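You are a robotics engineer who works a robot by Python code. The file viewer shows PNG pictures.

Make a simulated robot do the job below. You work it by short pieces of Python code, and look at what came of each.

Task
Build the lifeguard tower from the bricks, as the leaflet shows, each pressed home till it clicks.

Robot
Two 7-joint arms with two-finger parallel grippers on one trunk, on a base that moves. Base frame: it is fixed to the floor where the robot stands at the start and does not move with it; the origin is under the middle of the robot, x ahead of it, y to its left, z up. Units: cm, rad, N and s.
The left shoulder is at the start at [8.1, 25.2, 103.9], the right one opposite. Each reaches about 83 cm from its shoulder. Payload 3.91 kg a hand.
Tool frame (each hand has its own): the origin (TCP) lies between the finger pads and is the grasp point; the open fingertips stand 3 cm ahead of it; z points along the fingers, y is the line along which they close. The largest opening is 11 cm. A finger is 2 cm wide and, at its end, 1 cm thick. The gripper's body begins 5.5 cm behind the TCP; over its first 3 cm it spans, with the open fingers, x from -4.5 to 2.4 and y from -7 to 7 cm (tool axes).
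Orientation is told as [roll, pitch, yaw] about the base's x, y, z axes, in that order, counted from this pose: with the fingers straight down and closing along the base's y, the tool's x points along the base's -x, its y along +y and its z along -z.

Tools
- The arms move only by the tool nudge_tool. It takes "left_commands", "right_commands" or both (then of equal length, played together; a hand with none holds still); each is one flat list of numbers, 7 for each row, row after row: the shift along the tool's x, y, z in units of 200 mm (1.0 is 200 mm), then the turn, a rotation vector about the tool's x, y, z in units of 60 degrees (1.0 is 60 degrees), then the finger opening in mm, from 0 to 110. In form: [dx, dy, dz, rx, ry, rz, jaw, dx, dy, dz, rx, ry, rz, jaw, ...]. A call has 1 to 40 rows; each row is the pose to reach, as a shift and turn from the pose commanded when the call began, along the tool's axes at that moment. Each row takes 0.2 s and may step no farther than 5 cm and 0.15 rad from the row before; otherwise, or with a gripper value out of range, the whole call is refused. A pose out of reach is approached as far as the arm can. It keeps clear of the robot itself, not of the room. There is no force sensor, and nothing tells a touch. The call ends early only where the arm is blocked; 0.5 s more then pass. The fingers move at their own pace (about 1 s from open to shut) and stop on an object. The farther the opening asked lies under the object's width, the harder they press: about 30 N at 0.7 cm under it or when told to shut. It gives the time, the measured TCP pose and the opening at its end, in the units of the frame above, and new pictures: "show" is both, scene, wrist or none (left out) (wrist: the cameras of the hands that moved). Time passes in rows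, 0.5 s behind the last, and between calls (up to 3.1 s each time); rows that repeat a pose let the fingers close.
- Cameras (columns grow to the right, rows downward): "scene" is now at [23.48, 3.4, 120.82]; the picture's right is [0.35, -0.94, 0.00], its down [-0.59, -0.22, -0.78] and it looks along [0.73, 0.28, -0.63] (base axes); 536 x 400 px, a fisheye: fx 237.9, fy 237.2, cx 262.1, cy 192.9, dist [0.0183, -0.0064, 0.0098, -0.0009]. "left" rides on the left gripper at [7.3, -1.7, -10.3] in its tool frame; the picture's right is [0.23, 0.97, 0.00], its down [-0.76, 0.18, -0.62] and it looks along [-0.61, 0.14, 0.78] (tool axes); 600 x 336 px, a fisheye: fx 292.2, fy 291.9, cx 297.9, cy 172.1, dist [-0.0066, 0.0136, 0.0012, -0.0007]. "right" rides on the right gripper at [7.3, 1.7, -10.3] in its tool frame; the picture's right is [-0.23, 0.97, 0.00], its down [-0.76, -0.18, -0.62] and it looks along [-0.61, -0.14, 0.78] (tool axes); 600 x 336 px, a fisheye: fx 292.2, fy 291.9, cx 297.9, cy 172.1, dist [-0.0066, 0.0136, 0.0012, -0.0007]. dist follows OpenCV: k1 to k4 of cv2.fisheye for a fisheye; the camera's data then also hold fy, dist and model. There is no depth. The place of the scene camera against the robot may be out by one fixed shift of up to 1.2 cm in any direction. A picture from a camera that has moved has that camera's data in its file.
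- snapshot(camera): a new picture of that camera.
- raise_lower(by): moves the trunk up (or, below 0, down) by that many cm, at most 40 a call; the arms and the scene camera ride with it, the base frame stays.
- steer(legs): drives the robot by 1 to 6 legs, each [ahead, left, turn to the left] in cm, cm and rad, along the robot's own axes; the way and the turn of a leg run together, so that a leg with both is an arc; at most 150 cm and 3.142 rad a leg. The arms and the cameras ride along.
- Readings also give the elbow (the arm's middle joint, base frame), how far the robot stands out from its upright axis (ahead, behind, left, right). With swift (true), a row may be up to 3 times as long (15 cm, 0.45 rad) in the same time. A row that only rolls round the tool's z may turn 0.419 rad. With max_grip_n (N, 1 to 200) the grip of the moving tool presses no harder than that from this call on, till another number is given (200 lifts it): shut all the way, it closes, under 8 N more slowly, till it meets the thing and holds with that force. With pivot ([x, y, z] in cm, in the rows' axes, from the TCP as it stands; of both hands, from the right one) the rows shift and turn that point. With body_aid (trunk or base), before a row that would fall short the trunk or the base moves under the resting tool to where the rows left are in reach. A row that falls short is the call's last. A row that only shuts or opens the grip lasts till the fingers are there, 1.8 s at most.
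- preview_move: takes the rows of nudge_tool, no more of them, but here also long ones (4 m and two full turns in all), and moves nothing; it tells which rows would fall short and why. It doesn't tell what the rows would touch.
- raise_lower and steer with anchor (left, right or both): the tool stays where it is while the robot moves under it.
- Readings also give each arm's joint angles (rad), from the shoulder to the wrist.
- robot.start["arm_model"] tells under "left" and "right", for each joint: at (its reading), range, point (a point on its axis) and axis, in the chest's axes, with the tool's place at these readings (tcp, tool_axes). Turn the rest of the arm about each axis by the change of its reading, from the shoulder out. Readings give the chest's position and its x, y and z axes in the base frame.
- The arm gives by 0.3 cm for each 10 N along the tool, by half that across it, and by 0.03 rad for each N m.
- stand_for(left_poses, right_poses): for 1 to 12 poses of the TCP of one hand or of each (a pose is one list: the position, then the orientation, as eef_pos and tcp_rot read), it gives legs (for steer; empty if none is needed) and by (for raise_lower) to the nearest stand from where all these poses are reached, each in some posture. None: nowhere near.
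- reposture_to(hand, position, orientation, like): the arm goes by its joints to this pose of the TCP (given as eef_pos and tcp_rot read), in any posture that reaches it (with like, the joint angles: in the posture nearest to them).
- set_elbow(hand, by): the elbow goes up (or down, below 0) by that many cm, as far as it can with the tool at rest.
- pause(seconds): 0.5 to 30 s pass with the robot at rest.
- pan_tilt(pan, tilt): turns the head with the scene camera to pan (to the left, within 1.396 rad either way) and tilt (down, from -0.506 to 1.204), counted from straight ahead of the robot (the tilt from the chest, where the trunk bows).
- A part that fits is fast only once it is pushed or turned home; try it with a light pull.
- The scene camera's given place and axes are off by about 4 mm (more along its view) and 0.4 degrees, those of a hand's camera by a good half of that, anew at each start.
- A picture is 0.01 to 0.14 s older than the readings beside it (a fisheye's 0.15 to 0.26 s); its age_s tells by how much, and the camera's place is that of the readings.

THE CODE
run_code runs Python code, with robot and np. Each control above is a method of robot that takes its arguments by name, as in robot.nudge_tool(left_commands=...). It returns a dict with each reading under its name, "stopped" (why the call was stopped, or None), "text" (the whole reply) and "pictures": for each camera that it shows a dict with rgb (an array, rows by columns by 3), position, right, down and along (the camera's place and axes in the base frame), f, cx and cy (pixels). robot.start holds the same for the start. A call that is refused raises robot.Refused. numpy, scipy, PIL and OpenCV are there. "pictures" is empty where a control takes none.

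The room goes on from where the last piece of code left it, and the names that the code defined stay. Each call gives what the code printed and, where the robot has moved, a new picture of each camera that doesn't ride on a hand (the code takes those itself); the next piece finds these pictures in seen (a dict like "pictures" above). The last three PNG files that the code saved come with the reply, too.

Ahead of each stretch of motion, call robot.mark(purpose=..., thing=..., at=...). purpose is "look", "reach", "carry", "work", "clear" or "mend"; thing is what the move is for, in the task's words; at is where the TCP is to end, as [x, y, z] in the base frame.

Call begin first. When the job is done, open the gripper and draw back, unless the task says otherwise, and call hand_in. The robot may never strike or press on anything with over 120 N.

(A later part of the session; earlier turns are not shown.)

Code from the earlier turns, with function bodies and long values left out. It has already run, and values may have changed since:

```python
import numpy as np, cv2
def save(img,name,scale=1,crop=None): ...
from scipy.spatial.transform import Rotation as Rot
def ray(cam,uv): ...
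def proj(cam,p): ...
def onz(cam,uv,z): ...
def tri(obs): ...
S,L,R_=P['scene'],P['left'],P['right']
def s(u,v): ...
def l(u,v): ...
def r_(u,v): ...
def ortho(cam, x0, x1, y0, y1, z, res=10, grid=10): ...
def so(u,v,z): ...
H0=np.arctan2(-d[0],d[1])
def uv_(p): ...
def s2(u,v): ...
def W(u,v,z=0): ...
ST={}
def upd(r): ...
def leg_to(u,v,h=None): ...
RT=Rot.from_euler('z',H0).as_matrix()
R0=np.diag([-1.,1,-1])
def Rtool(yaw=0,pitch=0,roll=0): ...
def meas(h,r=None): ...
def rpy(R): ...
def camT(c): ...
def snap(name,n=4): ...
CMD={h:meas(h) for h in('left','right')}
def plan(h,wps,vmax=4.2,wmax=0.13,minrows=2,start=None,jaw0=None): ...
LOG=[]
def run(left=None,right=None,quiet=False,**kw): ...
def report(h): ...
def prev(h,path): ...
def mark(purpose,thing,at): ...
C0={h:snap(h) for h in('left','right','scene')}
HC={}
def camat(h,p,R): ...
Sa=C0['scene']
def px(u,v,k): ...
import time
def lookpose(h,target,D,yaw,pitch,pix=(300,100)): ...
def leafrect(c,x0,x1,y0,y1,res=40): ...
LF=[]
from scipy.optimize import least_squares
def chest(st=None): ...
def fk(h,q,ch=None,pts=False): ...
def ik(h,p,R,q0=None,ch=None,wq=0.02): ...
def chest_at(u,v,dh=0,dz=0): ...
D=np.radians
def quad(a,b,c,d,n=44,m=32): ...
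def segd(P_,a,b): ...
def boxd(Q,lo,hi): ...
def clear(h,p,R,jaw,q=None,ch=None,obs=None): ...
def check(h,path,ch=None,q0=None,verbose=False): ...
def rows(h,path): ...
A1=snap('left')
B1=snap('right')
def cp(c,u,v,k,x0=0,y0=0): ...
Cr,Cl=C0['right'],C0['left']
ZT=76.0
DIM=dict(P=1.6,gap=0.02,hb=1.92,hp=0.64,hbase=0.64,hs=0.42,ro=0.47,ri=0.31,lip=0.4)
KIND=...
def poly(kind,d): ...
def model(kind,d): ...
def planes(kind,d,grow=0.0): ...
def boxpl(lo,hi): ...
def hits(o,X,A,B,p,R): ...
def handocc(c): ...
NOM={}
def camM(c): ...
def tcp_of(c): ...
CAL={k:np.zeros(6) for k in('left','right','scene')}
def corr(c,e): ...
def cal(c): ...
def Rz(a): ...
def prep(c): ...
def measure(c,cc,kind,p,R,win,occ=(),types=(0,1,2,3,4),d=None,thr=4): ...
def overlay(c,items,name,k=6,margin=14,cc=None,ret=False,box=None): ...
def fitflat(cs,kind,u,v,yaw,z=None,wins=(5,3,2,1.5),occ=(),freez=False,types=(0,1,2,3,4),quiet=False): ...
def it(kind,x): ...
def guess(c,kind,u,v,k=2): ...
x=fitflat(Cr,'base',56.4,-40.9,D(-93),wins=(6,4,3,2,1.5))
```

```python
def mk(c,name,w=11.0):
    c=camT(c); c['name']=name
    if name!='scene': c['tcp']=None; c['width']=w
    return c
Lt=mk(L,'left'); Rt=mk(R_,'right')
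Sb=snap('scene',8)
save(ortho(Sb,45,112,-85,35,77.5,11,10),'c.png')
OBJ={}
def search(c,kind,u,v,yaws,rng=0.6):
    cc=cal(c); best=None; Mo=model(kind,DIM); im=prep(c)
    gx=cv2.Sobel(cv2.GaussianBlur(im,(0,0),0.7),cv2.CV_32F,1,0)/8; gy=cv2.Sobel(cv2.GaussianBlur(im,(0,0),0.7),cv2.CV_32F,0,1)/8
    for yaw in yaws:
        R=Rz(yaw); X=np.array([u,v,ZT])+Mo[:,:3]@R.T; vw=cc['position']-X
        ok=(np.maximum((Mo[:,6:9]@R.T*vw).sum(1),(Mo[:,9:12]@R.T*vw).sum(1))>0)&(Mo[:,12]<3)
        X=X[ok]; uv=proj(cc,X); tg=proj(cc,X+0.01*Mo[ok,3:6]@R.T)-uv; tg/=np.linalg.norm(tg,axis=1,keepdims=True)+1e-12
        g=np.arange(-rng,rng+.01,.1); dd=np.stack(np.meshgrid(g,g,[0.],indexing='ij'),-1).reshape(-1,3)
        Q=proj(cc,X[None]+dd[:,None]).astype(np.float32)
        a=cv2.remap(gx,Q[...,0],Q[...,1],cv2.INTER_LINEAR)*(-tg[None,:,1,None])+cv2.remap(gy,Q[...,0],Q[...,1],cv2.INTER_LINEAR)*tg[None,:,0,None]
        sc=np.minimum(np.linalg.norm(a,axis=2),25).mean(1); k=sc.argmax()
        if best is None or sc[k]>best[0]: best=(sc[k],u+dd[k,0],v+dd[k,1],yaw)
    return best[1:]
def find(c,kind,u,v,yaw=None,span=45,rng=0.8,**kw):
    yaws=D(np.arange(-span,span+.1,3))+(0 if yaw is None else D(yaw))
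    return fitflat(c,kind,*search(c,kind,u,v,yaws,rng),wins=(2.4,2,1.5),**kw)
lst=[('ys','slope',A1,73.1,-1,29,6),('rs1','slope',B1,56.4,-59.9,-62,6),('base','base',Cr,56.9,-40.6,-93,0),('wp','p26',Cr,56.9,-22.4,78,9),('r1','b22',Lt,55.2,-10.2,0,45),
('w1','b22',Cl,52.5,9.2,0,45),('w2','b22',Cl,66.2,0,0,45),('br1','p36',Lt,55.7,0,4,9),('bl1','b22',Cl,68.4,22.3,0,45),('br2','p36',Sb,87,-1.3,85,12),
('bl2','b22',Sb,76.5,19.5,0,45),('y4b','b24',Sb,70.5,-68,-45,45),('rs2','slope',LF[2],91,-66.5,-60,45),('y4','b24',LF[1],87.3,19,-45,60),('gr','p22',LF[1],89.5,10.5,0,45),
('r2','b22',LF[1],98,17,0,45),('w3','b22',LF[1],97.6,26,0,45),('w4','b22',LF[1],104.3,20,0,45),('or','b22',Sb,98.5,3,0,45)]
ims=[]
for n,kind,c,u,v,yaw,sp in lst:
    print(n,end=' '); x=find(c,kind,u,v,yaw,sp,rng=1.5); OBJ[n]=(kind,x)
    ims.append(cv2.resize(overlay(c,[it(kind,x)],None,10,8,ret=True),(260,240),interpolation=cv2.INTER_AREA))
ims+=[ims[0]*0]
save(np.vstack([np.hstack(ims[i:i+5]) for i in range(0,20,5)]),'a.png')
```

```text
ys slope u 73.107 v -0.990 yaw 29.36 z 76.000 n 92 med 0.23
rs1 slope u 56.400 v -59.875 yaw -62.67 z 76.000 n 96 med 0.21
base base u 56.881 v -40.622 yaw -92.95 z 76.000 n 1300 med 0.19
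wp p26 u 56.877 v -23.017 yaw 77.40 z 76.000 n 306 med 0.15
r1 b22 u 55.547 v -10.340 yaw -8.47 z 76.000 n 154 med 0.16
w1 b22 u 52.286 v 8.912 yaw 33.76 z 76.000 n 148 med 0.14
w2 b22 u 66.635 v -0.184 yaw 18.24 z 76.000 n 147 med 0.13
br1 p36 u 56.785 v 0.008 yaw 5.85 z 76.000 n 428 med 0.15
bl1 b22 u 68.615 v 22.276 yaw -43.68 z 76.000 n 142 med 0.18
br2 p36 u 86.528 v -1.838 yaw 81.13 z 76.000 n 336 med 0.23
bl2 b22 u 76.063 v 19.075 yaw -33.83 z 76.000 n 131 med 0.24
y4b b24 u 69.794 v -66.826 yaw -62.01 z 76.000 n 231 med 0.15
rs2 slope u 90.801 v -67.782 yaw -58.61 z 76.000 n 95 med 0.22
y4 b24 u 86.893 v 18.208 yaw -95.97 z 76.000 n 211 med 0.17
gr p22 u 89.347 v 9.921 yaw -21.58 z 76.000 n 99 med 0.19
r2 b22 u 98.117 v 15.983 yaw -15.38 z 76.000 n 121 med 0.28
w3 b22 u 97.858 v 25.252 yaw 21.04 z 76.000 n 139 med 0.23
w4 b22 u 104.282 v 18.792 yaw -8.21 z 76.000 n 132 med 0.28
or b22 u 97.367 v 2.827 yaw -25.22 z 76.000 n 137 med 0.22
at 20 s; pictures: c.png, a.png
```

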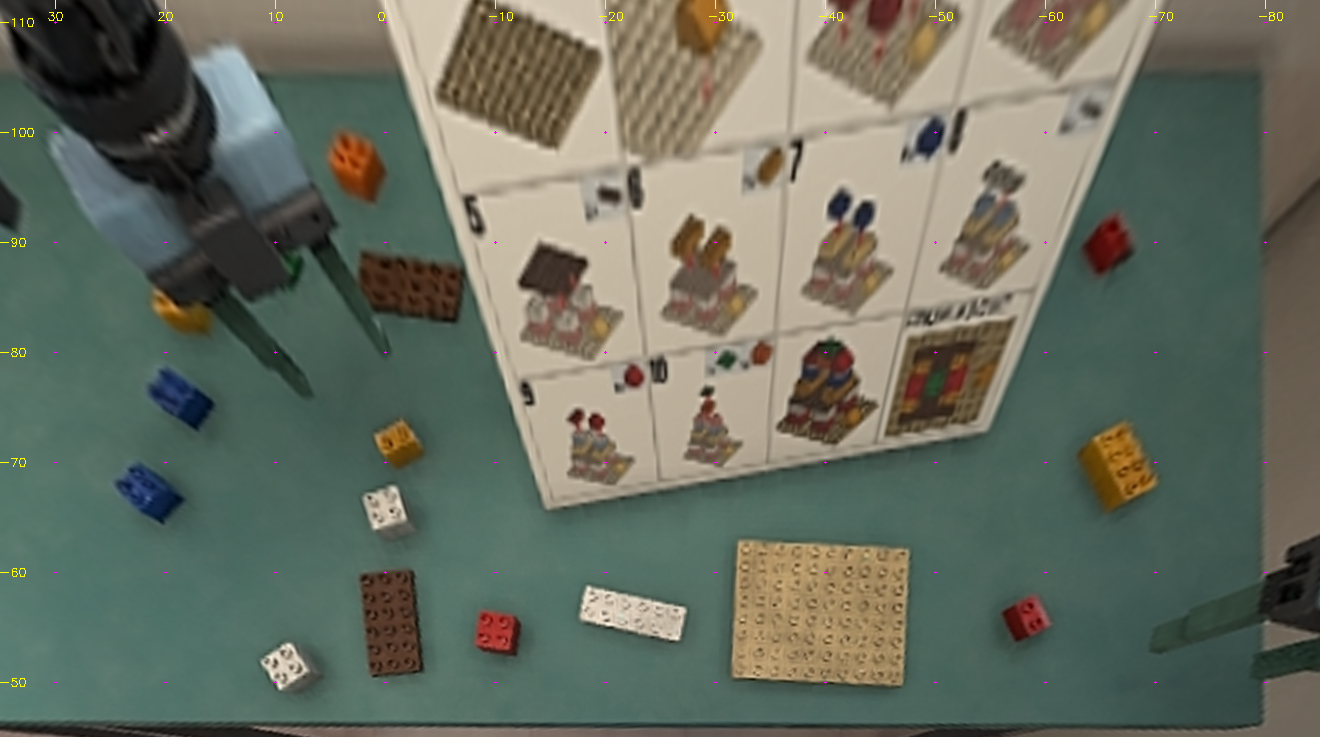

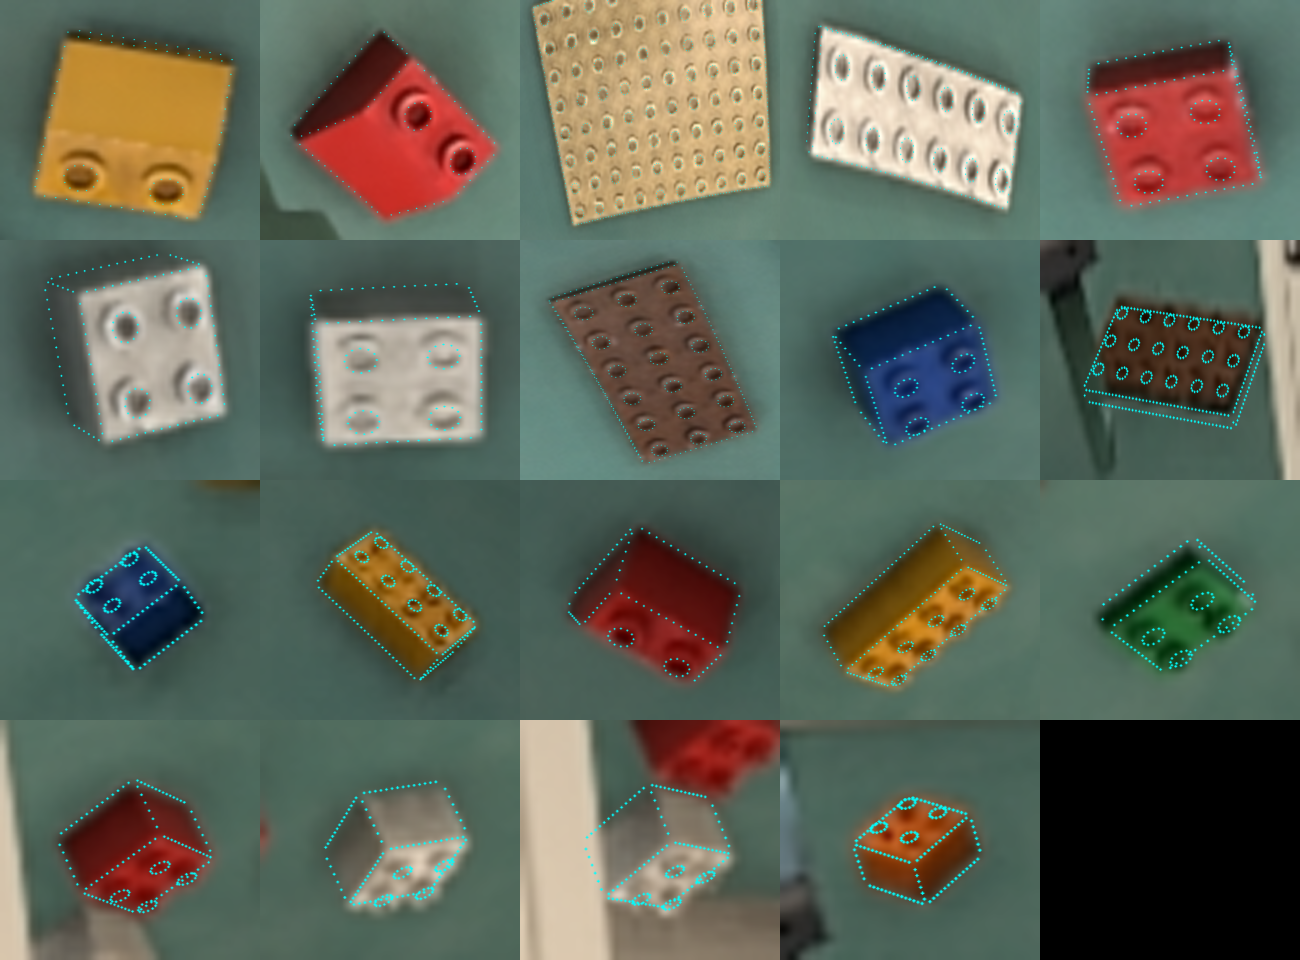

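```python
OBJ['br2'][1][:3]=[87.3,-2,D(81)]
VIEWS=[(Lt,'r1 br1 w1 wp bl1 bl2',0),(Cl,'ys w2 br1 w1 bl1 base wp',1),(Cr,'base rs1 wp r1 w2 ys',1),(A1,'ys w2 br2 bl2',1),(B1,'rs1 base',1),
(LF[0],'ys w2 bl2 y4 gr r2 w3',1),(LF[1],'y4 gr r2 w3 bl2',1),(LF[2],'rs2',1),(LF[3],'rs2 y4b',1),(Sb,'base wp r1 br1 w1 w2 ys bl1 bl2 rs1 rs2 y4b or',1)]
OBS=[]
for vi,(c,names,stn) in enumerate(VIEWS):
    for n in names.split():
        kind,x=OBJ[n]
        y=fitflat(c,kind,*search(c,kind,x[0],x[1],x[2]+D(np.array([-3,0,3.] if kind not in('base',) else [0.])),0.7),wins=(2.4,2,1.5),quiet=True)
        m=measure(c,cal(c),kind,y[[0,1,3]],Rz(y[2]),1.5); OBS.append([vi,n,m]); print(vi,n,np.round(y[:2]-x[:2],2),round(np.degrees(y[2]-x[2]),1),len(m[0]),end=' | ')
    print()
def BA(VIEWS,OBS,dk=('P','hb','hp','hbase','hs','ro','ri','lip','gap'),iters=2,sig=(0.04,0.001)):
    global ZT
    names=sorted({o[1] for o in OBS}); nv=len(VIEWS); cams=['left','right','scene']
    x=np.r_[[DIM[k] for k in dk],ZT,np.concatenate([CAL[k] for k in cams]),np.zeros(6*nv),np.concatenate([OBJ[n][1][:3] for n in names])]; nd=len(dk); x0=x.copy()
    def un(x):
        d=dict(DIM); d.update(zip(dk,x[:nd])); z=x[nd]; ca=dict(zip(cams,x[nd+1:nd+19].reshape(3,6))); ve=x[nd+19:nd+19+6*nv].reshape(nv,6); ob=dict(zip(names,x[nd+19+6*nv:].reshape(-1,3)))
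        return d,z,ca,ve,ob,[corr(corr(v[0],ca[v[0]['name']]),ve[i]) for i,v in enumerate(VIEWS)]
    mc={}
    def f(x):
        d,z,ca,ve,ob,cc=un(x); key=tuple(x[:nd])
        if key not in mc: mc[key]={k:model(k,d)[:,:3] for k in KIND}
        r=[]
        for vi,n,(i,t,nr,w) in OBS:
            o=ob[n]; X=np.array([o[0],o[1],z])+mc[key][OBJ[n][0]][i]@Rz(o[2]).T
            e=((proj(cc[vi],X)-t)*nr).sum(1)*w/0.35; r.append(np.sign(e)*np.sqrt(np.log1p(e*e))*min(1,np.sqrt(200/max(len(i),1))))
        r+=[ca[k]/np.repeat([.5,.006] if k=='scene' else [.2,.004],3) for k in cams]
        r+=[ve[i]/np.repeat(np.array(sig)*(1 if VIEWS[i][2] else 4),3) for i in range(nv)]
        r.append((x[:nd]-x0[:nd])/0.1)
        return np.concatenate(r)
    for k in range(iters):
        s_=least_squares(f,x,x_scale='jac',max_nfev=12); x=s_.x; d,z,ca,ve,ob,cc=un(x)
        if k<iters-1:
            for o in OBS: b=ob[o[1]]; o[2]=measure(VIEWS[o[0]][0],cc[o[0]],OBJ[o[1]][0],np.array([b[0],b[1],z]),Rz(b[2]),1.5,d=d)
    sd=np.sqrt(np.diag(np.linalg.pinv(s_.jac.T@s_.jac)))
    print({k:(round(float(v),3),round(float(e),3)) for k,v,e in zip(dk,x,sd)},'ZT',z,sd[nd]); print(ca); print(sd[nd+1:nd+19]); print(ve); print('rms',np.sqrt(np.mean(s_.fun**2)))
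    return d,z,ca,ve,ob
t0=time.time(); res=BA(VIEWS,OBS); print(time.time()-t0)
```

```text
0 r1 [-0. -0.] -0.3 155 | 0 br1 [-0.  0.] -0.0 428 | 0 w1 [ 0.02 -0.12] 0.5 154 | 0 wp [0.71 0.24] 0.3 311 | 0 bl1 [ 0.03 -0.02] -1.0 137 | 0 bl2 [1.27 0.29] -0.5 137 | 
1 ys [0.46 0.28] 0.4 116 | 1 w2 [-0. -0.] 0.0 147 | 1 br1 [0.   0.17] 0.2 317 | 1 w1 [ 0. -0.] -0.0 150 | 1 bl1 [0. 0.] 0.2 142 | 1 base [0.73 0.56] 0.2 752 | 1 wp [0.68 0.44] 0.2 130 | 
2 base [ 0. -0.] 0.0 1299 | 2 rs1 [ 0.01 -0.14] 0.7 117 | 2 wp [-0.  0.] 0.0 305 | 2 r1 [-0.67 -0.17] -0.5 108 | 2 w2 [-0.56 -0.29] -1.3 152 | 2 ys [-0.06 -0.07] 0.5 106 | 
3 ys [-0. -0.] 0.1 92 | 3 w2 [-0.46 -0.27] -1.1 71 | 3 br2 [0.75 0.19] 0.5 100 | 3 bl2 [-0.7 -0.7] -3.0 0 | 
4 rs1 [0. 0.] 0.1 96 | 4 base [0.04 0.17] -0.2 697 | 
5 ys [-0.35 -0.46] 1.0 106 | 5 w2 [-0.73 -0.72] -1.5 119 | 5 bl2 [ 0.55 -0.39] -0.3 121 | 5 y4 [-0.13 -0.17] -0.6 213 | 5 gr [-0.05 -0.25] -0.5 95 | 5 r2 [-0.01  0.06] 0.4 30 | 5 w3 [0.26 0.5 ] -0.8 115 | 
6 y4 [-0.  0.] -0.1 209 | 6 gr [-0. -0.] 0.2 100 | 6 r2 [0.   0.01] 0.2 122 | 6 w3 [ 0.   -0.01] -0.1 139 | 6 bl2 [ 0.58 -0.44] -0.6 106 | 
7 rs2 [-0. -0.] -0.2 95 | 
8 rs2 [-0.21  0.22] 0.2 99 | 8 y4b [ 0.2  -0.88] -0.7 113 | 
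9 base [-0.18  0.8 ] 0.2 1538 | 9 wp [-0.26  0.66] 0.1 297 | 9 r1 [-0.97  0.26] -1.6 139 | 9 br1 [-0.94  0.15] -0.6 412 | 9 w1 [-0.91 -0.11] -0.5 141 | 9 w2 [-1.03  0.01] 0.1 133 | 9 ys [-0.64  0.16] -3.8 113 | 9 bl1 [-1.06 -0.4 ] -0.1 136 | 9 bl2 [ 0.   -0.01] 0.1 133 | 9 rs1 [-0.14  0.77] -0.2 111 | 9 rs2 [-0.2   1.05] 1.4 92 | 9 y4b [-0. -0.] -0.0 233 | 9 or [-0.01 -0.01] -0.1 136 | 
{'P': (1.606, 0.002), 'hb': (1.83, 0.006), 'hp': (0.583, 0.015), 'hbase': (0.579, 0.02), 'hs': (0.477, 0.005), 'ro': (0.502, 0.004), 'ri': (0.248, 0.002), 'lip': (0.617, 0.013), 'gap': (0.024, 0.004)} ZT 75.88675857950675 0.0797161255946707
{'left': array([ 0.065, -0.343, -0.078, -0.001, -0.003, -0.001]), 'right': array([ 0.397,  0.12 ,  0.334, -0.005,  0.001, -0.003]), 'scene': array([ 0.51 , -0.335,  0.079,  0.005, -0.002,  0.001])}
[0.041 0.067 0.068 0.001 0.001 0.001 0.063 0.077 0.048 0.001 0.001 0.001 0.072 0.088 0.078 0.001 0.001 0.001]
[[-0.004 -0.164  0.004 -0.004 -0.001  0.001]
 [-0.005  0.02  -0.04  -0.    -0.    -0.001]
 [ 0.032 -0.021 -0.012  0.001 -0.001  0.   ]
 [ 0.008 -0.023  0.037  0.     0.     0.001]
 [-0.034  0.036 -0.003  0.    -0.     0.001]
 [-0.027  0.017  0.029 -0.    -0.    -0.002]
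 [-0.02   0.003 -0.008 -0.     0.001 -0.   ]
 [ 0.045 -0.01   0.024 -0.     0.001  0.001]
 [ 0.019 -0.02  -0.017 -0.    -0.001  0.   ]
 [ 0.003 -0.002  0.001  0.    -0.     0.   ]]
rms 0.4600870808973647
53.906675815582275
at 20 s; pictures: none, as the robot has not moved
```

```python
def apply(res):
    global ZT
    d,z,ca,ve,ob=res; DIM.update(d); ZT=float(z); CAL.update({k:v.copy() for k,v in ca.items()})
    for n,o in ob.items(): OBJ[n][1][:]=[o[0],o[1],o[2],z]
apply(res); res0=res
GAM=2.2
def prep(c):
    if c.get('gam')!=GAM:
        a=(c['rgb'].astype(np.float32)/255)**GAM*255*(1.25 if GAM>1.5 else 1); c['f32']=cv2.GaussianBlur(a,(0,0),0.6); c['gam']=GAM
    return c['f32']
OBS=[o for o in OBS if len(o[2][0])>0]
for o in OBS:
    c=VIEWS[o[0]][0]; kind,x=OBJ[o[1]]; o[2]=measure(c,corr(cal(c),res[3][o[0]]),kind,x[[0,1,3]],Rz(x[2]),1.5)
res=BA(VIEWS,OBS)
def fingerplot(c,name):
    p,R=tcp_of(c); w=c['width']/2; cc=cal(c); k=5; x0,y0=190,70
    im=cv2.resize(c['rgb'][y0:240,x0:440],None,fx=k,fy=k,interpolation=cv2.INTER_CUBIC); im=np.clip(im.astype(float)*1.6,0,255).astype(np.uint8)
    for sg in(-1,1):
        for a,b in(((1,w,3),(1,w,-3)),((-1,w,3),(-1,w,-3)),((1,w,3),(-1,w,3)),((1,w,3),(1,w+1,3))):
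            X=np.linspace(a,b,12)*[1,sg,1]
            for u,v in proj(cc,p+X@R.T): cv2.circle(im,(int((u-x0+.5)*k),int((v-y0+.5)*k)),1,(255,255,0),-1)
    save(im,name)
fingerplot(A1,'a.png'); fingerplot(B1,'b.png')
```

```text
{'P': (1.605, 0.002), 'hb': (1.9, 0.008), 'hp': (0.644, 0.016), 'hbase': (0.633, 0.021), 'hs': (0.47, 0.005), 'ro': (0.496, 0.004), 'ri': (0.26, 0.002), 'lip': (0.692, 0.014), 'gap': (0.045, 0.005)} ZT 75.82648205188947 0.08038069623277058
{'left': array([ 0.069, -0.336, -0.061, -0.001, -0.003, -0.001]), 'right': array([ 0.424,  0.107,  0.339, -0.003, -0.   , -0.003]), 'scene': array([ 0.461, -0.415,  0.114,  0.002, -0.001,  0.001])}
[0.041 0.068 0.069 0.002 0.001 0.001 0.064 0.078 0.049 0.001 0.001 0.001 0.074 0.09  0.08  0.002 0.001 0.001]
[[ 0.012 -0.127  0.018 -0.003 -0.001  0.002]
 [-0.004  0.008 -0.036 -0.    -0.001 -0.   ]
 [ 0.022 -0.006 -0.02   0.    -0.     0.   ]
 [ 0.006 -0.014  0.033  0.     0.     0.   ]
 [-0.028  0.032 -0.002 -0.     0.     0.001]
 [-0.02   0.028  0.027 -0.    -0.001 -0.002]
 [ 0.001 -0.007  0.008 -0.     0.    -0.001]
 [ 0.032 -0.026  0.025  0.     0.001  0.001]
 [ 0.009 -0.017 -0.023 -0.    -0.     0.   ]
 [ 0.003 -0.003  0.001  0.    -0.     0.   ]]
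rms 0.41099273735577135
at 20 s; pictures: a.png, b.png
```

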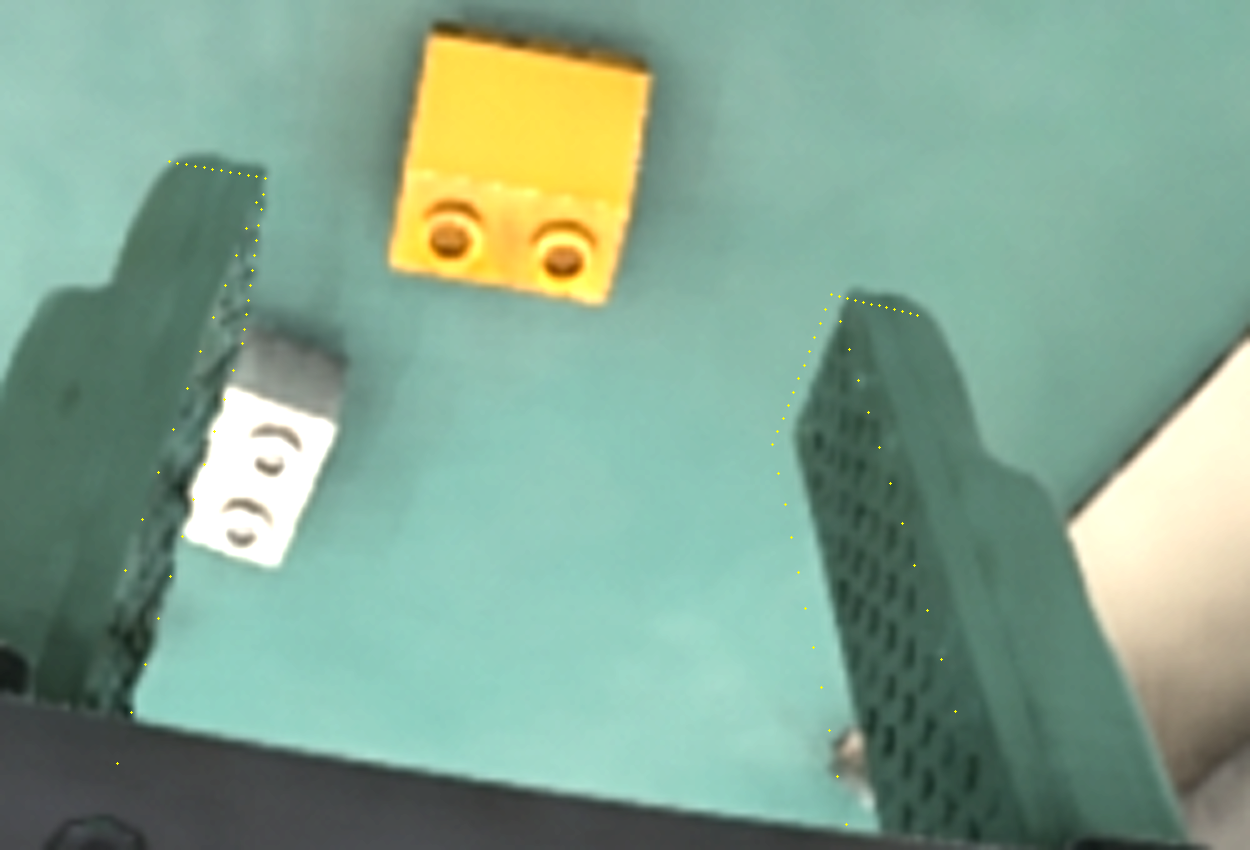

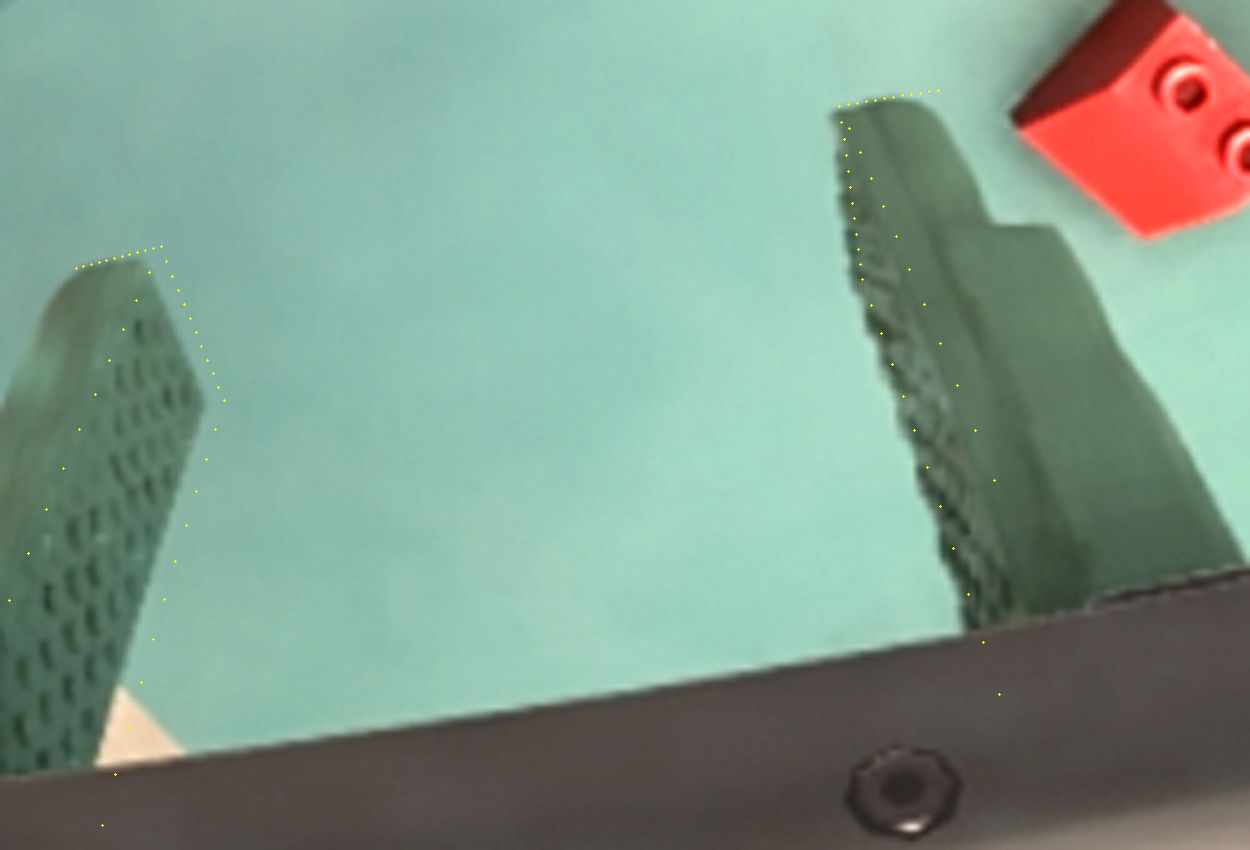

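```python
apply(res); DIM.update(P=1.6,hb=1.92,hp=.64,hbase=.64,hs=.46,ro=.495,ri=.26,lip=.69,gap=.035)
res=BA(VIEWS,OBS,dk=('hs','gap'),iters=1); apply(res)
for n,(k,x) in OBJ.items(): print(n,np.round(x[:2],2),round(np.degrees(x[2]),1),end='; ')
print()
def tocmd(h,c,p,R):
    """command pose that brings the true tool (as seen in picture c) to p,R"""
    pa,Ra=tcp_of(c); pc,Rc=CMD[h]
    return np.array(p)+(pc-pa), R@Ra.T@Rc
x=fitflat(A1,'slope',*OBJ['ys'][1][:3],wins=(2,1.5))
g=np.array([x[0],x[1],ZT+0.85+3])+Rz(x[2])@np.array([-0.1,0,0]); Rg=Rtool(x[2]+np.pi)
pc,Rc=tocmd('left',A1,g,Rg); print(g,pc,rpy(Rc))
mark('reach','yellow slope brick',g)
path=plan('left',[(pc+[0,0,3],Rc,50),(pc,Rc,48)],vmax=2.2)
run(left=path); A2=snap('left')
x2=fitflat(A2,'slope',*x[:3],wins=(4,2,1.5)); x2=fitflat(A2,'slope',*x2[:3],wins=(2,1.5),freez=True); print(tcp_of(A2)[0])
overlay(A2,[it('slope',x2)],'a.png',6,50)
```

```text
{'hs': (0.466, 0.004), 'gap': (0.04, 0.004)} ZT 75.86073008633369 0.07461136322008718
{'left': array([ 0.056, -0.311, -0.058, -0.001, -0.003, -0.001]), 'right': array([ 0.489,  0.11 ,  0.345, -0.003, -0.   , -0.003]), 'scene': array([ 0.439, -0.421,  0.16 ,  0.002, -0.001,  0.001])}
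[0.04  0.066 0.067 0.002 0.001 0.001 0.045 0.078 0.048 0.001 0.001 0.001 0.07  0.09  0.071 0.002 0.001 0.001]
[[ 0.011 -0.108  0.051 -0.002 -0.001  0.002]
 [-0.002 -0.007 -0.028 -0.    -0.001 -0.   ]
 [ 0.004 -0.006 -0.008  0.     0.     0.   ]
 [ 0.004  0.002  0.023  0.     0.     0.   ]
 [ 0.007  0.024 -0.012  0.     0.     0.   ]
 [-0.034  0.036  0.03  -0.    -0.001 -0.001]
 [-0.004 -0.005  0.009 -0.     0.    -0.001]
 [ 0.033 -0.031  0.022  0.     0.001  0.001]
 [ 0.014 -0.014 -0.027 -0.    -0.     0.   ]
 [ 0.003 -0.003  0.001  0.    -0.     0.   ]]
rms 0.41285368065962996
ys [73.31 -0.82] 29.5; rs1 [ 56.91 -59.62] -62.9; base [ 57.35 -40.27] -92.8; wp [ 57.29 -22.7 ] 77.5; r1 [ 55.27 -10.28] -8.8; w1 [52.05  8.8 ] 33.8; w2 [66.4  -0.28] 17.5; br1 [56.53  0.07] 5.8; bl1 [68.36 22.12] -44.1; br2 [83.58 -2.81] 161.9; bl2 [77.08 19.25] -34.2; y4b [ 70.55 -67.49] -63.0; rs2 [ 91.5  -67.39] -59.9; y4 [87.37 18.8 ] -95.8; gr [90.05 10.62] -20.5; r2 [98.73 16.72] -12.8; w3 [98.48 26.05] 19.9; w4 [104.28  18.79] -8.2; or [98.56  2.77] -22.0; 
slope u 73.311 v -0.811 yaw 29.53 z 75.861 n 92 med 0.13
[73.224 -0.86  79.711] [73.156 -1.021 79.613] [-0.001  0.006 -2.628]
left t=21.1 pos [73.167 -0.938 79.59 ] rpy [-0.002  0.001 -2.625] err [ 0.011  0.083 -0.023] [-0.002  0.005  0.002] w 4.86 q [2.011, 0.756, -1.525, 1.567, -1.677, 1.518, 1.326]
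slope u 73.409 v -0.777 yaw 29.50 z 75.861 n 78 med 0.34
slope u 73.306 v -0.865 yaw 29.96 z 75.575 n 83 med 0.15
[73.174 -1.028 79.592]
at 21 s; pictures: scene, a.png
```

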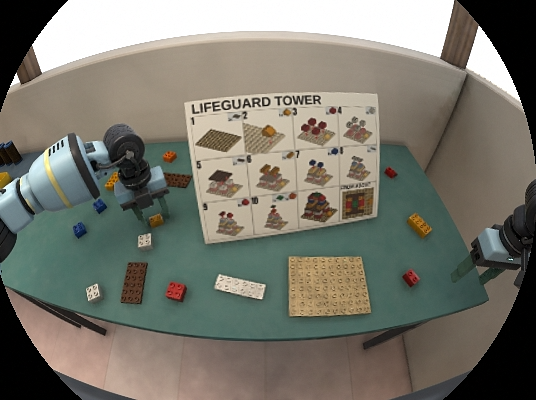

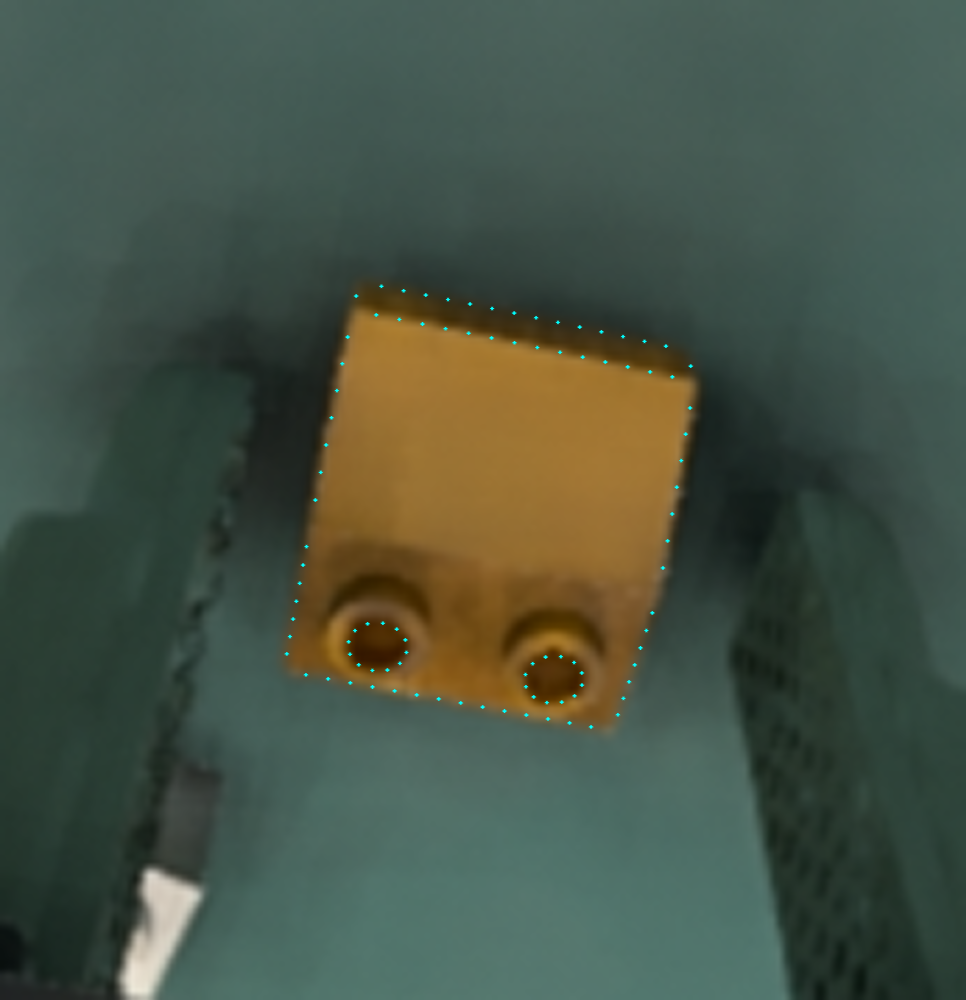

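```python
Sbc=cal(Sb)
FL=onz(Sbc,px(513,607,2.5),ZT); FR=tri([(cal(Sa),px(945,540,2.5)),(cal(Cr),px(461,367,2))])[0]
TLp=tri([(cal(Sa),px(461,251,2.5)),(cal(Cr),px(1175,617,2))])[0]; TRp=TLp+(FR-FL)*[1,1,0]
BKL=onz(cal(A1),px(985,158,2),ZT); BKR=onz(cal(A1),px(1182,453,2),ZT)
print(FL,FR,TLp,TRp,BKL,BKR, onz(cal(A1),px(1197,235,2),ZT+1))
LEAF=np.vstack([quad(FL,FR,TRp,TLp),quad(BKL,BKR,TRp,TLp),quad(FL,BKL,TLp,TLp,20,28),quad(FR,BKR,TRp,TRp,20,28)])
BASE=OBJ['base'][1].copy()
def slot(cx,cy,z,rot=0):
    """cx,cy in stud units from the plate's corner (leaflet axes), z above the plate's top"""
    R=Rz(BASE[2]); return np.array([BASE[0],BASE[1],BASE[3]+0.64+z])+R@np.array([(cx-5)*1.6,(cy-4)*1.6,0]), R@Rz(rot)
pt,Rt_=slot(9,4,0); print(pt)
pc,Rc=CMD['left']; Rh=Rtool(BASE[2]+np.pi); ph=pt+[0,0,0.46+1.0+0.75+3]+Rt_@[-0.1,0,0]
carry=plan('left',[(pc+[0,0,3.5],Rc),((63,-8,86),Rtool(D(170))),((58,-30,85.5),Rtool(D(115))),(ph+[0,0.6,2.0],Rh),(ph,Rh)],vmax=4,jaw0=0)
check('left',carry); print(prev('left',carry))
```

```text
[ 67.684 -14.354  75.861] [ 73.548 -55.493  77.411] [ 81.61  -12.245 102.581] [ 87.475 -53.384 102.581] [ 86.214 -11.506  75.861] [ 93.5   -54.175  75.861] [ 96.154 -25.071  76.861]
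[ 57.041 -46.661  76.501]
left 20 rows {'leaf': (4.2, 'body', 0), 'wall': (28.2, 'cam', 1)} ikerr 0.00 q [ 2.067 -0.353 -1.593  1.214 -1.65   1.55  -0.055] elbow [ 53.873 -15.878 101.583]
left hand would fall short: row 18, 19, 20 (row 18: the arm would meet the robot's body; short by 0.5 cm and 0.017 rad; no clear posture reaches the last pose from here; it does with the base -7.1 cm ahead and -7.1 to the left; it does with the tool turned by [-0.052, -0.262, 0.0] rad about the base axes; with body_aid the robot looks for a place from which the rows are in reach)
at 21 s; pictures: scene
```

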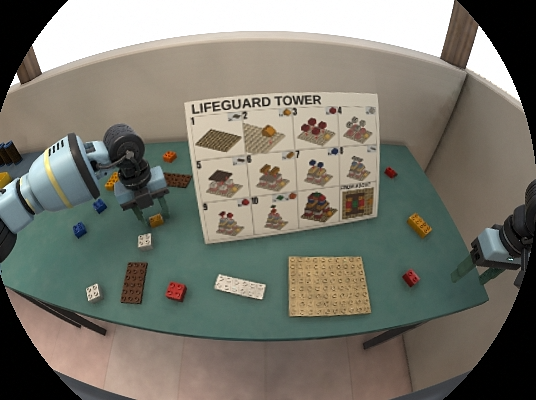

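```python
def stance():
    x,y,th=ST['robot x, y, heading']; p=RT.T@np.array([x,y,0]); return p[0],p[1],th-H0
def before_drive(p,R,u,v,dh):
    """tool pose now that becomes p,R after the drive to u,v,dh"""
    u0,v0,h0=stance(); Q=Rz(h0-dh)
    return np.array([u0,v0,0])+Q@(np.array(p)-[u,v,0]),Q@R
def drive(u,v,dh,**kw):
    u0,v0,h0=stance(); lg=leg_to(u,v,H0+dh)
    r=upd(robot.steer(legs=[lg],**kw)); LOG.append(r)
    if r['stopped']: print('STOPPED',r['stopped'])
    u1,v1,h1=stance(); Q=Rz(h1-h0)
    for h in CMD:
        if kw.get('anchor') in(h,'both'): continue
        CMD[h]=(np.array([u1,v1,0])+Q@(CMD[h][0]-[u0,v0,0]),Q@CMD[h][1])
    print('stance',u1,v1,np.degrees(h1),'t',ST['clock'],'out',ST['stands out']); return r
N1=(14,-27,D(-10))
ph=pt+[0,0,0.46+1.8+0.75+3]+Rt_@[-0.1,0,0]
pb,Rb=before_drive(ph,Rh,*N1); print(pb,rpy(Rb))
carry=plan('left',[(pc+[0,0,3.5],Rc),((63,-7,86),Rtool(D(172))),((60,-26,85.5),Rtool(D(120))),(pb,Rb)],vmax=4,jaw0=0)
check('left',carry); print(prev('left',carry))
mark('reach','yellow slope brick',pc)
run(left=[(pc,Rc,0.)])
A3=snap('left')
def fit6(c,kind,p,R,wins=(3,2,1.5),occ=(),types=(0,1,2,3,4),tilt=0.02,quiet=False):
    cc=cal(c); Mo=model(kind,DIM); x=np.zeros(6); ctr=np.array([0,0,DIM[KIND[kind][2]]])
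    def pose(y): Rn=R@Rot.from_rotvec(y[3:]).as_matrix(); return p+y[:3]+R@ctr-Rn@ctr,Rn
    for win in wins:
        i,t,n,w=measure(c,cc,kind,*pose(x),win,occ,types if win<2.5 else tuple(t for t in types if t<3))
        def f(y):
            a,b=pose(y); e=((proj(cc,a+Mo[i,:3]@b.T)-t)*n).sum(1)*w/max(.3,win/5)
            return np.r_[np.sign(e)*np.sqrt(np.log1p(e*e)),y[3:5]/tilt]
        s_=least_squares(f,x+1e-5); x=s_.x
    if not quiet: print(kind,'n',len(i),'rms %.2f'%np.sqrt(np.mean(s_.fun**2)),'d',x)
    return pose(x)
p,R=fit6(A3,'slope',x2[[0,1,3]],Rz(x2[2])); pa,Ra=tcp_of(A3); print(p,Ra.T@(p-pa),Rot.from_matrix(Ra.T@R@R0).as_rotvec())
overlay(A3,[('slope',p,R)],'a.png',6,50)
```

```text
[ 61.853 -38.773  82.511] [0.    0.    1.696]
left 18 rows {'leaf': (4.2, 'body', 0), 'wall': (28.2, 'cam', 1)} ikerr 0.00 q [ 2.079 -0.117 -1.568  1.376 -1.646  1.568  0.044] elbow [ 56.386  -8.405 101.828]
every row is in reach
left t=21.6 pos [73.164 -0.924 79.58 ] rpy [-0.002  0.001 -2.623] err [ 0.008  0.097 -0.033] [-0.002  0.005  0.004] w 3.06 q [2.009, 0.756, -1.525, 1.567, -1.679, 1.518, 1.326]
slope n 29 rms 0.45 d [-0.364 -0.39  -0.791 -0.005 -0.006 -0.001]
[72.957 -1.257 74.784] [-0.31   0.103  4.807] [0.007 0.009 3.139]
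at 22 s; pictures: scene, a.png
```

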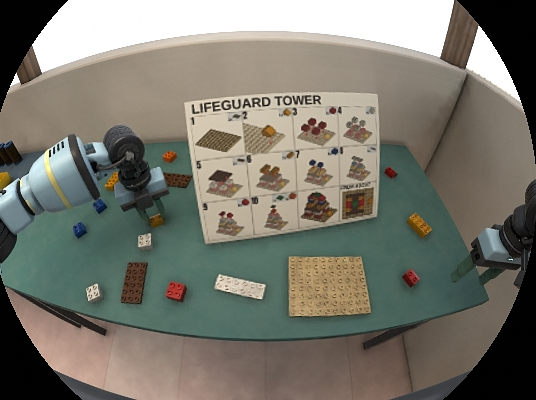

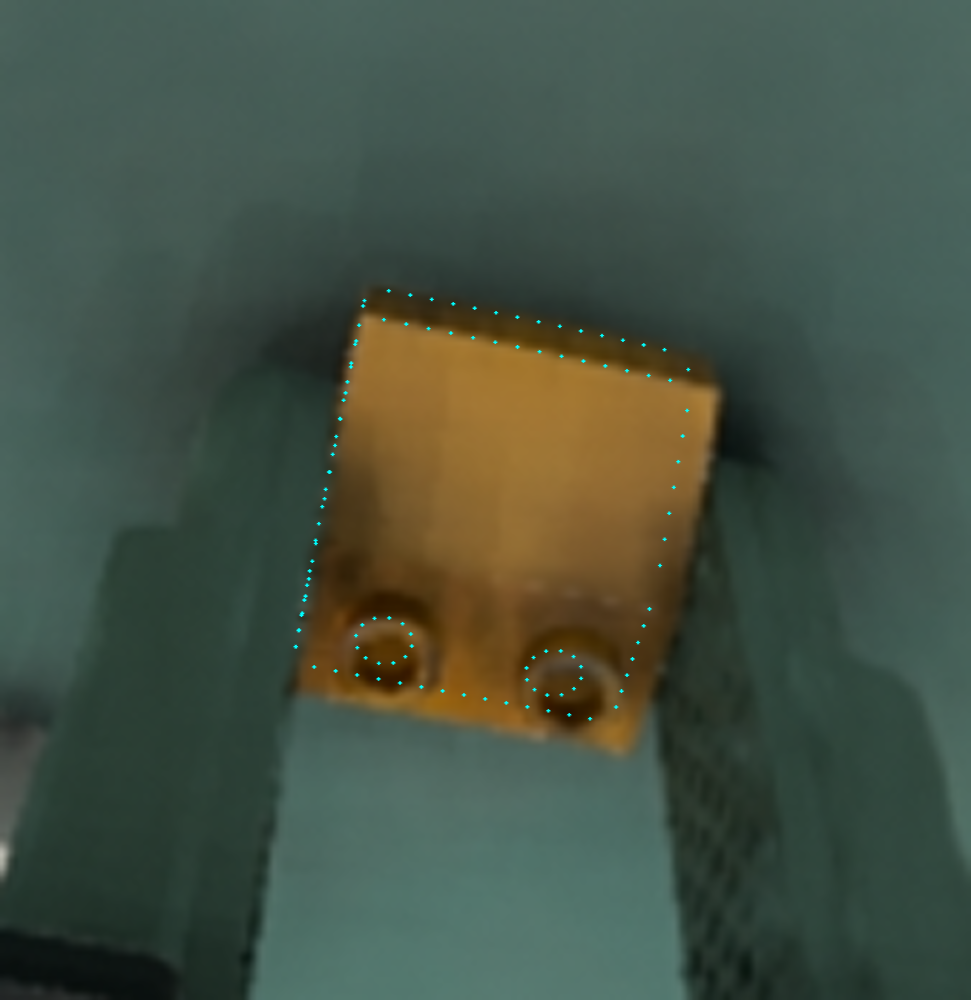

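```python
def handocc(c):
    if 'tcp' not in c: return []
    p,R=tcp_of(c); w=c['width']/2+0.05; out=[(*boxpl([-4.6,-7.6,-14],[2.55,7.6,-5.4]),p,R)]
    for sg in(-1,1):
        for lo,hi,z0,z1 in((w+.16,w+1.15,-6,3.1),(w+.5,w+2.1,-6,0.9)):
            out.append((*boxpl([-1.15,min(sg*lo,sg*hi),z0],[1.15,max(sg*lo,sg*hi),z1]),p,R))
    return out
def measure(c,cc,kind,p,R,win,occ=(),types=(0,1,2,3,4),d=None,thr=2.5):
    d=d or DIM; Mo=model(kind,d); X=p+Mo[:,:3]@R.T; vw=cc['position']-X; dist=np.linalg.norm(vw,axis=1); vw/=dist[:,None]
    f1=(Mo[:,6:9]@R.T*vw).sum(1); f2=(Mo[:,9:12]@R.T*vw).sum(1); ty=Mo[:,12]; fm=np.maximum(f1,f2)
    ok=(fm>0.02)&np.isin(ty,types)
    ok&=~((ty==1)&(fm*d[KIND[kind][2]]/dist*c['f']<4))
    ok&=~((ty==2)&(fm<0.12))
    if kind=='slope': ok&=~((ty==1)&(Mo[:,0]>1.5))
    ok&=~((ty==4)&(f2<0.1))
    for A,B,po,Ro in list(handocc(c))+list(occ): ok&=~hits(cc['position'],X,A,B,po,Ro)
    _,_,h,studs=poly(kind,d)
    if len(studs)<=18:
        for sx,sy in studs:
            r=d['ro']*0.9; ok&=~((ty<3)&hits(cc['position'],X,*boxpl([sx-r,sy-r,h],[sx+r,sy+r,h+d['hs']+.05]),p,R))
    uv=proj(cc,X); tg=proj(cc,X+0.01*Mo[:,3:6]@R.T)-uv; tg/=np.linalg.norm(tg,axis=1,keepdims=True)+1e-12; nr=np.c_[-tg[:,1],tg[:,0]]
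    Hh,Ww=c['rgb'].shape[:2]; rad=np.hypot(uv[:,0]-c['cx'],uv[:,1]-c['cy'])
    ok&=(uv[:,0]>3)&(uv[:,0]<Ww-4)&(uv[:,1]>3)&(uv[:,1]<Hh-4)&(rad<(325 if 'tcp' in c else 255))
    idx=np.where(ok)[0]
    if len(idx)==0: return idx,np.zeros((0,2)),np.zeros((0,2)),np.zeros(0)
    uv,nr=uv[idx],nr[idx]; ss=np.arange(-win-1,win+1.01,.25)
    Q=(uv[:,None,:]+ss[None,:,None]*nr[:,None,:]).astype(np.float32)
    prof=cv2.remap(prep(c),Q[...,0],Q[...,1],cv2.INTER_CUBIC)
    lev=np.maximum(prof.mean(1),3)/319; prof=prof*(0.8/2.2*lev**(1/2.2-1))[:,None,:]
    dg=prof[:,4:]-prof[:,:-4]; g=np.linalg.norm(dg,axis=2); so_=ss[2:-2]
    out=((proj(cc,X[idx]+0.01*Mo[idx,9:12]@R.T)-uv)*nr).sum(1); sgn=np.sign(out)*np.where(ty[idx]==3,1,-1)
    gl=dg.sum(2)/1.73*sgn[:,None]; g=np.where((ty[idx]>=3)[:,None],np.maximum(gl,0),g)
    pk=(g[:,1:-1]>=g[:,:-2])&(g[:,1:-1]>g[:,2:])
    sc=np.where(pk,np.minimum(g[:,1:-1],40)*np.exp(-.5*(so_[1:-1]/(0.6*win))**2),0); k=sc.argmax(1)+1; ar=np.arange(len(k))
    g0,gm,gp=g[ar,k],g[ar,k-1],g[ar,k+1]; off=so_[k]+.25*.5*(gm-gp)/np.minimum(gm-2*g0+gp,-1e-6)
    good=(sc.max(1)>0)&(g0>thr)
    w=np.clip(g0/15,0,1)*np.where(ty[idx]>=3,0.6,1)
    return idx[good],(uv+off[:,None]*nr)[good],nr[good],w[good]
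def inhand(c,p,R):
    pa,Ra=tcp_of(c); return Ra.T@(p-pa),Ra.T@R
def fromhand(c,t,Q):
    pa,Ra=tcp_of(c); return pa+Ra@t,Ra@Q
p,R=fit6(A3,'slope',x2[[0,1,3]],Rz(x2[2]),wins=(5,3,2,1.5)); print(p,inhand(A3,p,R)); HELD=inhand(A3,p,R)
mark('carry','yellow slope brick',ph)
run(left=carry); A4=snap('left')
drive(*N1); A5=snap('left'); report('left')
for c in(A4,A5):
    p,R=fit6(c,'slope',*fromhand(c,*HELD),wins=(4,2,1.5)); HELD=inhand(c,p,R); print(HELD[0],Rot.from_matrix(HELD[1]@R0.T@Rz(np.pi)).as_rotvec())
    occ=[(*planes('slope',DIM,0.15),p,R)]
    xb=fitflat(c,'base',*BASE[:3],wins=(6,4,2.4,2,1.5),occ=occ); xb=fitflat(c,'base',*xb[:3],wins=(2,1.5),occ=occ,freez=True)
overlay(A5,[('slope',p,R),it('base',xb)],'a.png',4,20); save(A5['rgb'],'b.png',2)
```

```text
slope n 81 rms 0.88 d [ 0.054 -0.144  0.296  0.002  0.    -0.006]
[73.357 -1.005 75.87 ] (array([0.164, 0.082, 3.721]), array([[ 1.   ,  0.003,  0.003],
       [ 0.003, -1.   ,  0.001],
       [ 0.003, -0.001, -1.   ]]))
left t=25.7 pos [ 61.913 -38.53   82.61 ] rpy [-0.001  0.     1.7  ] err [0.06  0.243 0.099] [ 0.    -0.001  0.003] w 3.06 q [2.089, -0.112, -1.571, 1.388, -1.637, 1.566, 0.052]
stance 13.632658475938689 -27.32106555166575 -10.048673013262546 t 27.1 out [51.7, 31.5, 31.3, 65.4]
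left t=27.1 pos [ 57.047 -46.588  82.84 ] rpy [-0.001  0.001  1.526] err [0.386 0.331 0.329] [-0.001 -0.001  0.004] w 3.06 q [2.089, -0.113, -1.571, 1.386, -1.637, 1.566, 0.054]
slope n 73 rms 0.86 d [-0.018  0.009 -0.008  0.001 -0.01   0.005]
[0.174 0.097 3.73 ] [ 0.002  0.008 -0.003]
base u 57.446 v -40.238 yaw -92.61 z 75.861 n 1008 med 0.27
base u 57.445 v -40.238 yaw -92.60 z 75.859 n 1008 med 0.27
slope n 77 rms 0.84 d [ 0.011 -0.01   0.018 -0.    -0.011  0.003]
[0.204 0.085 3.711] [ 0.002  0.019 -0.006]
base u 57.274 v -40.096 yaw -92.67 z 75.861 n 493 med 0.21
base u 57.276 v -40.121 yaw -92.69 z 75.912 n 495 med 0.18
at 27 s; pictures: scene, a.png, b.png
```

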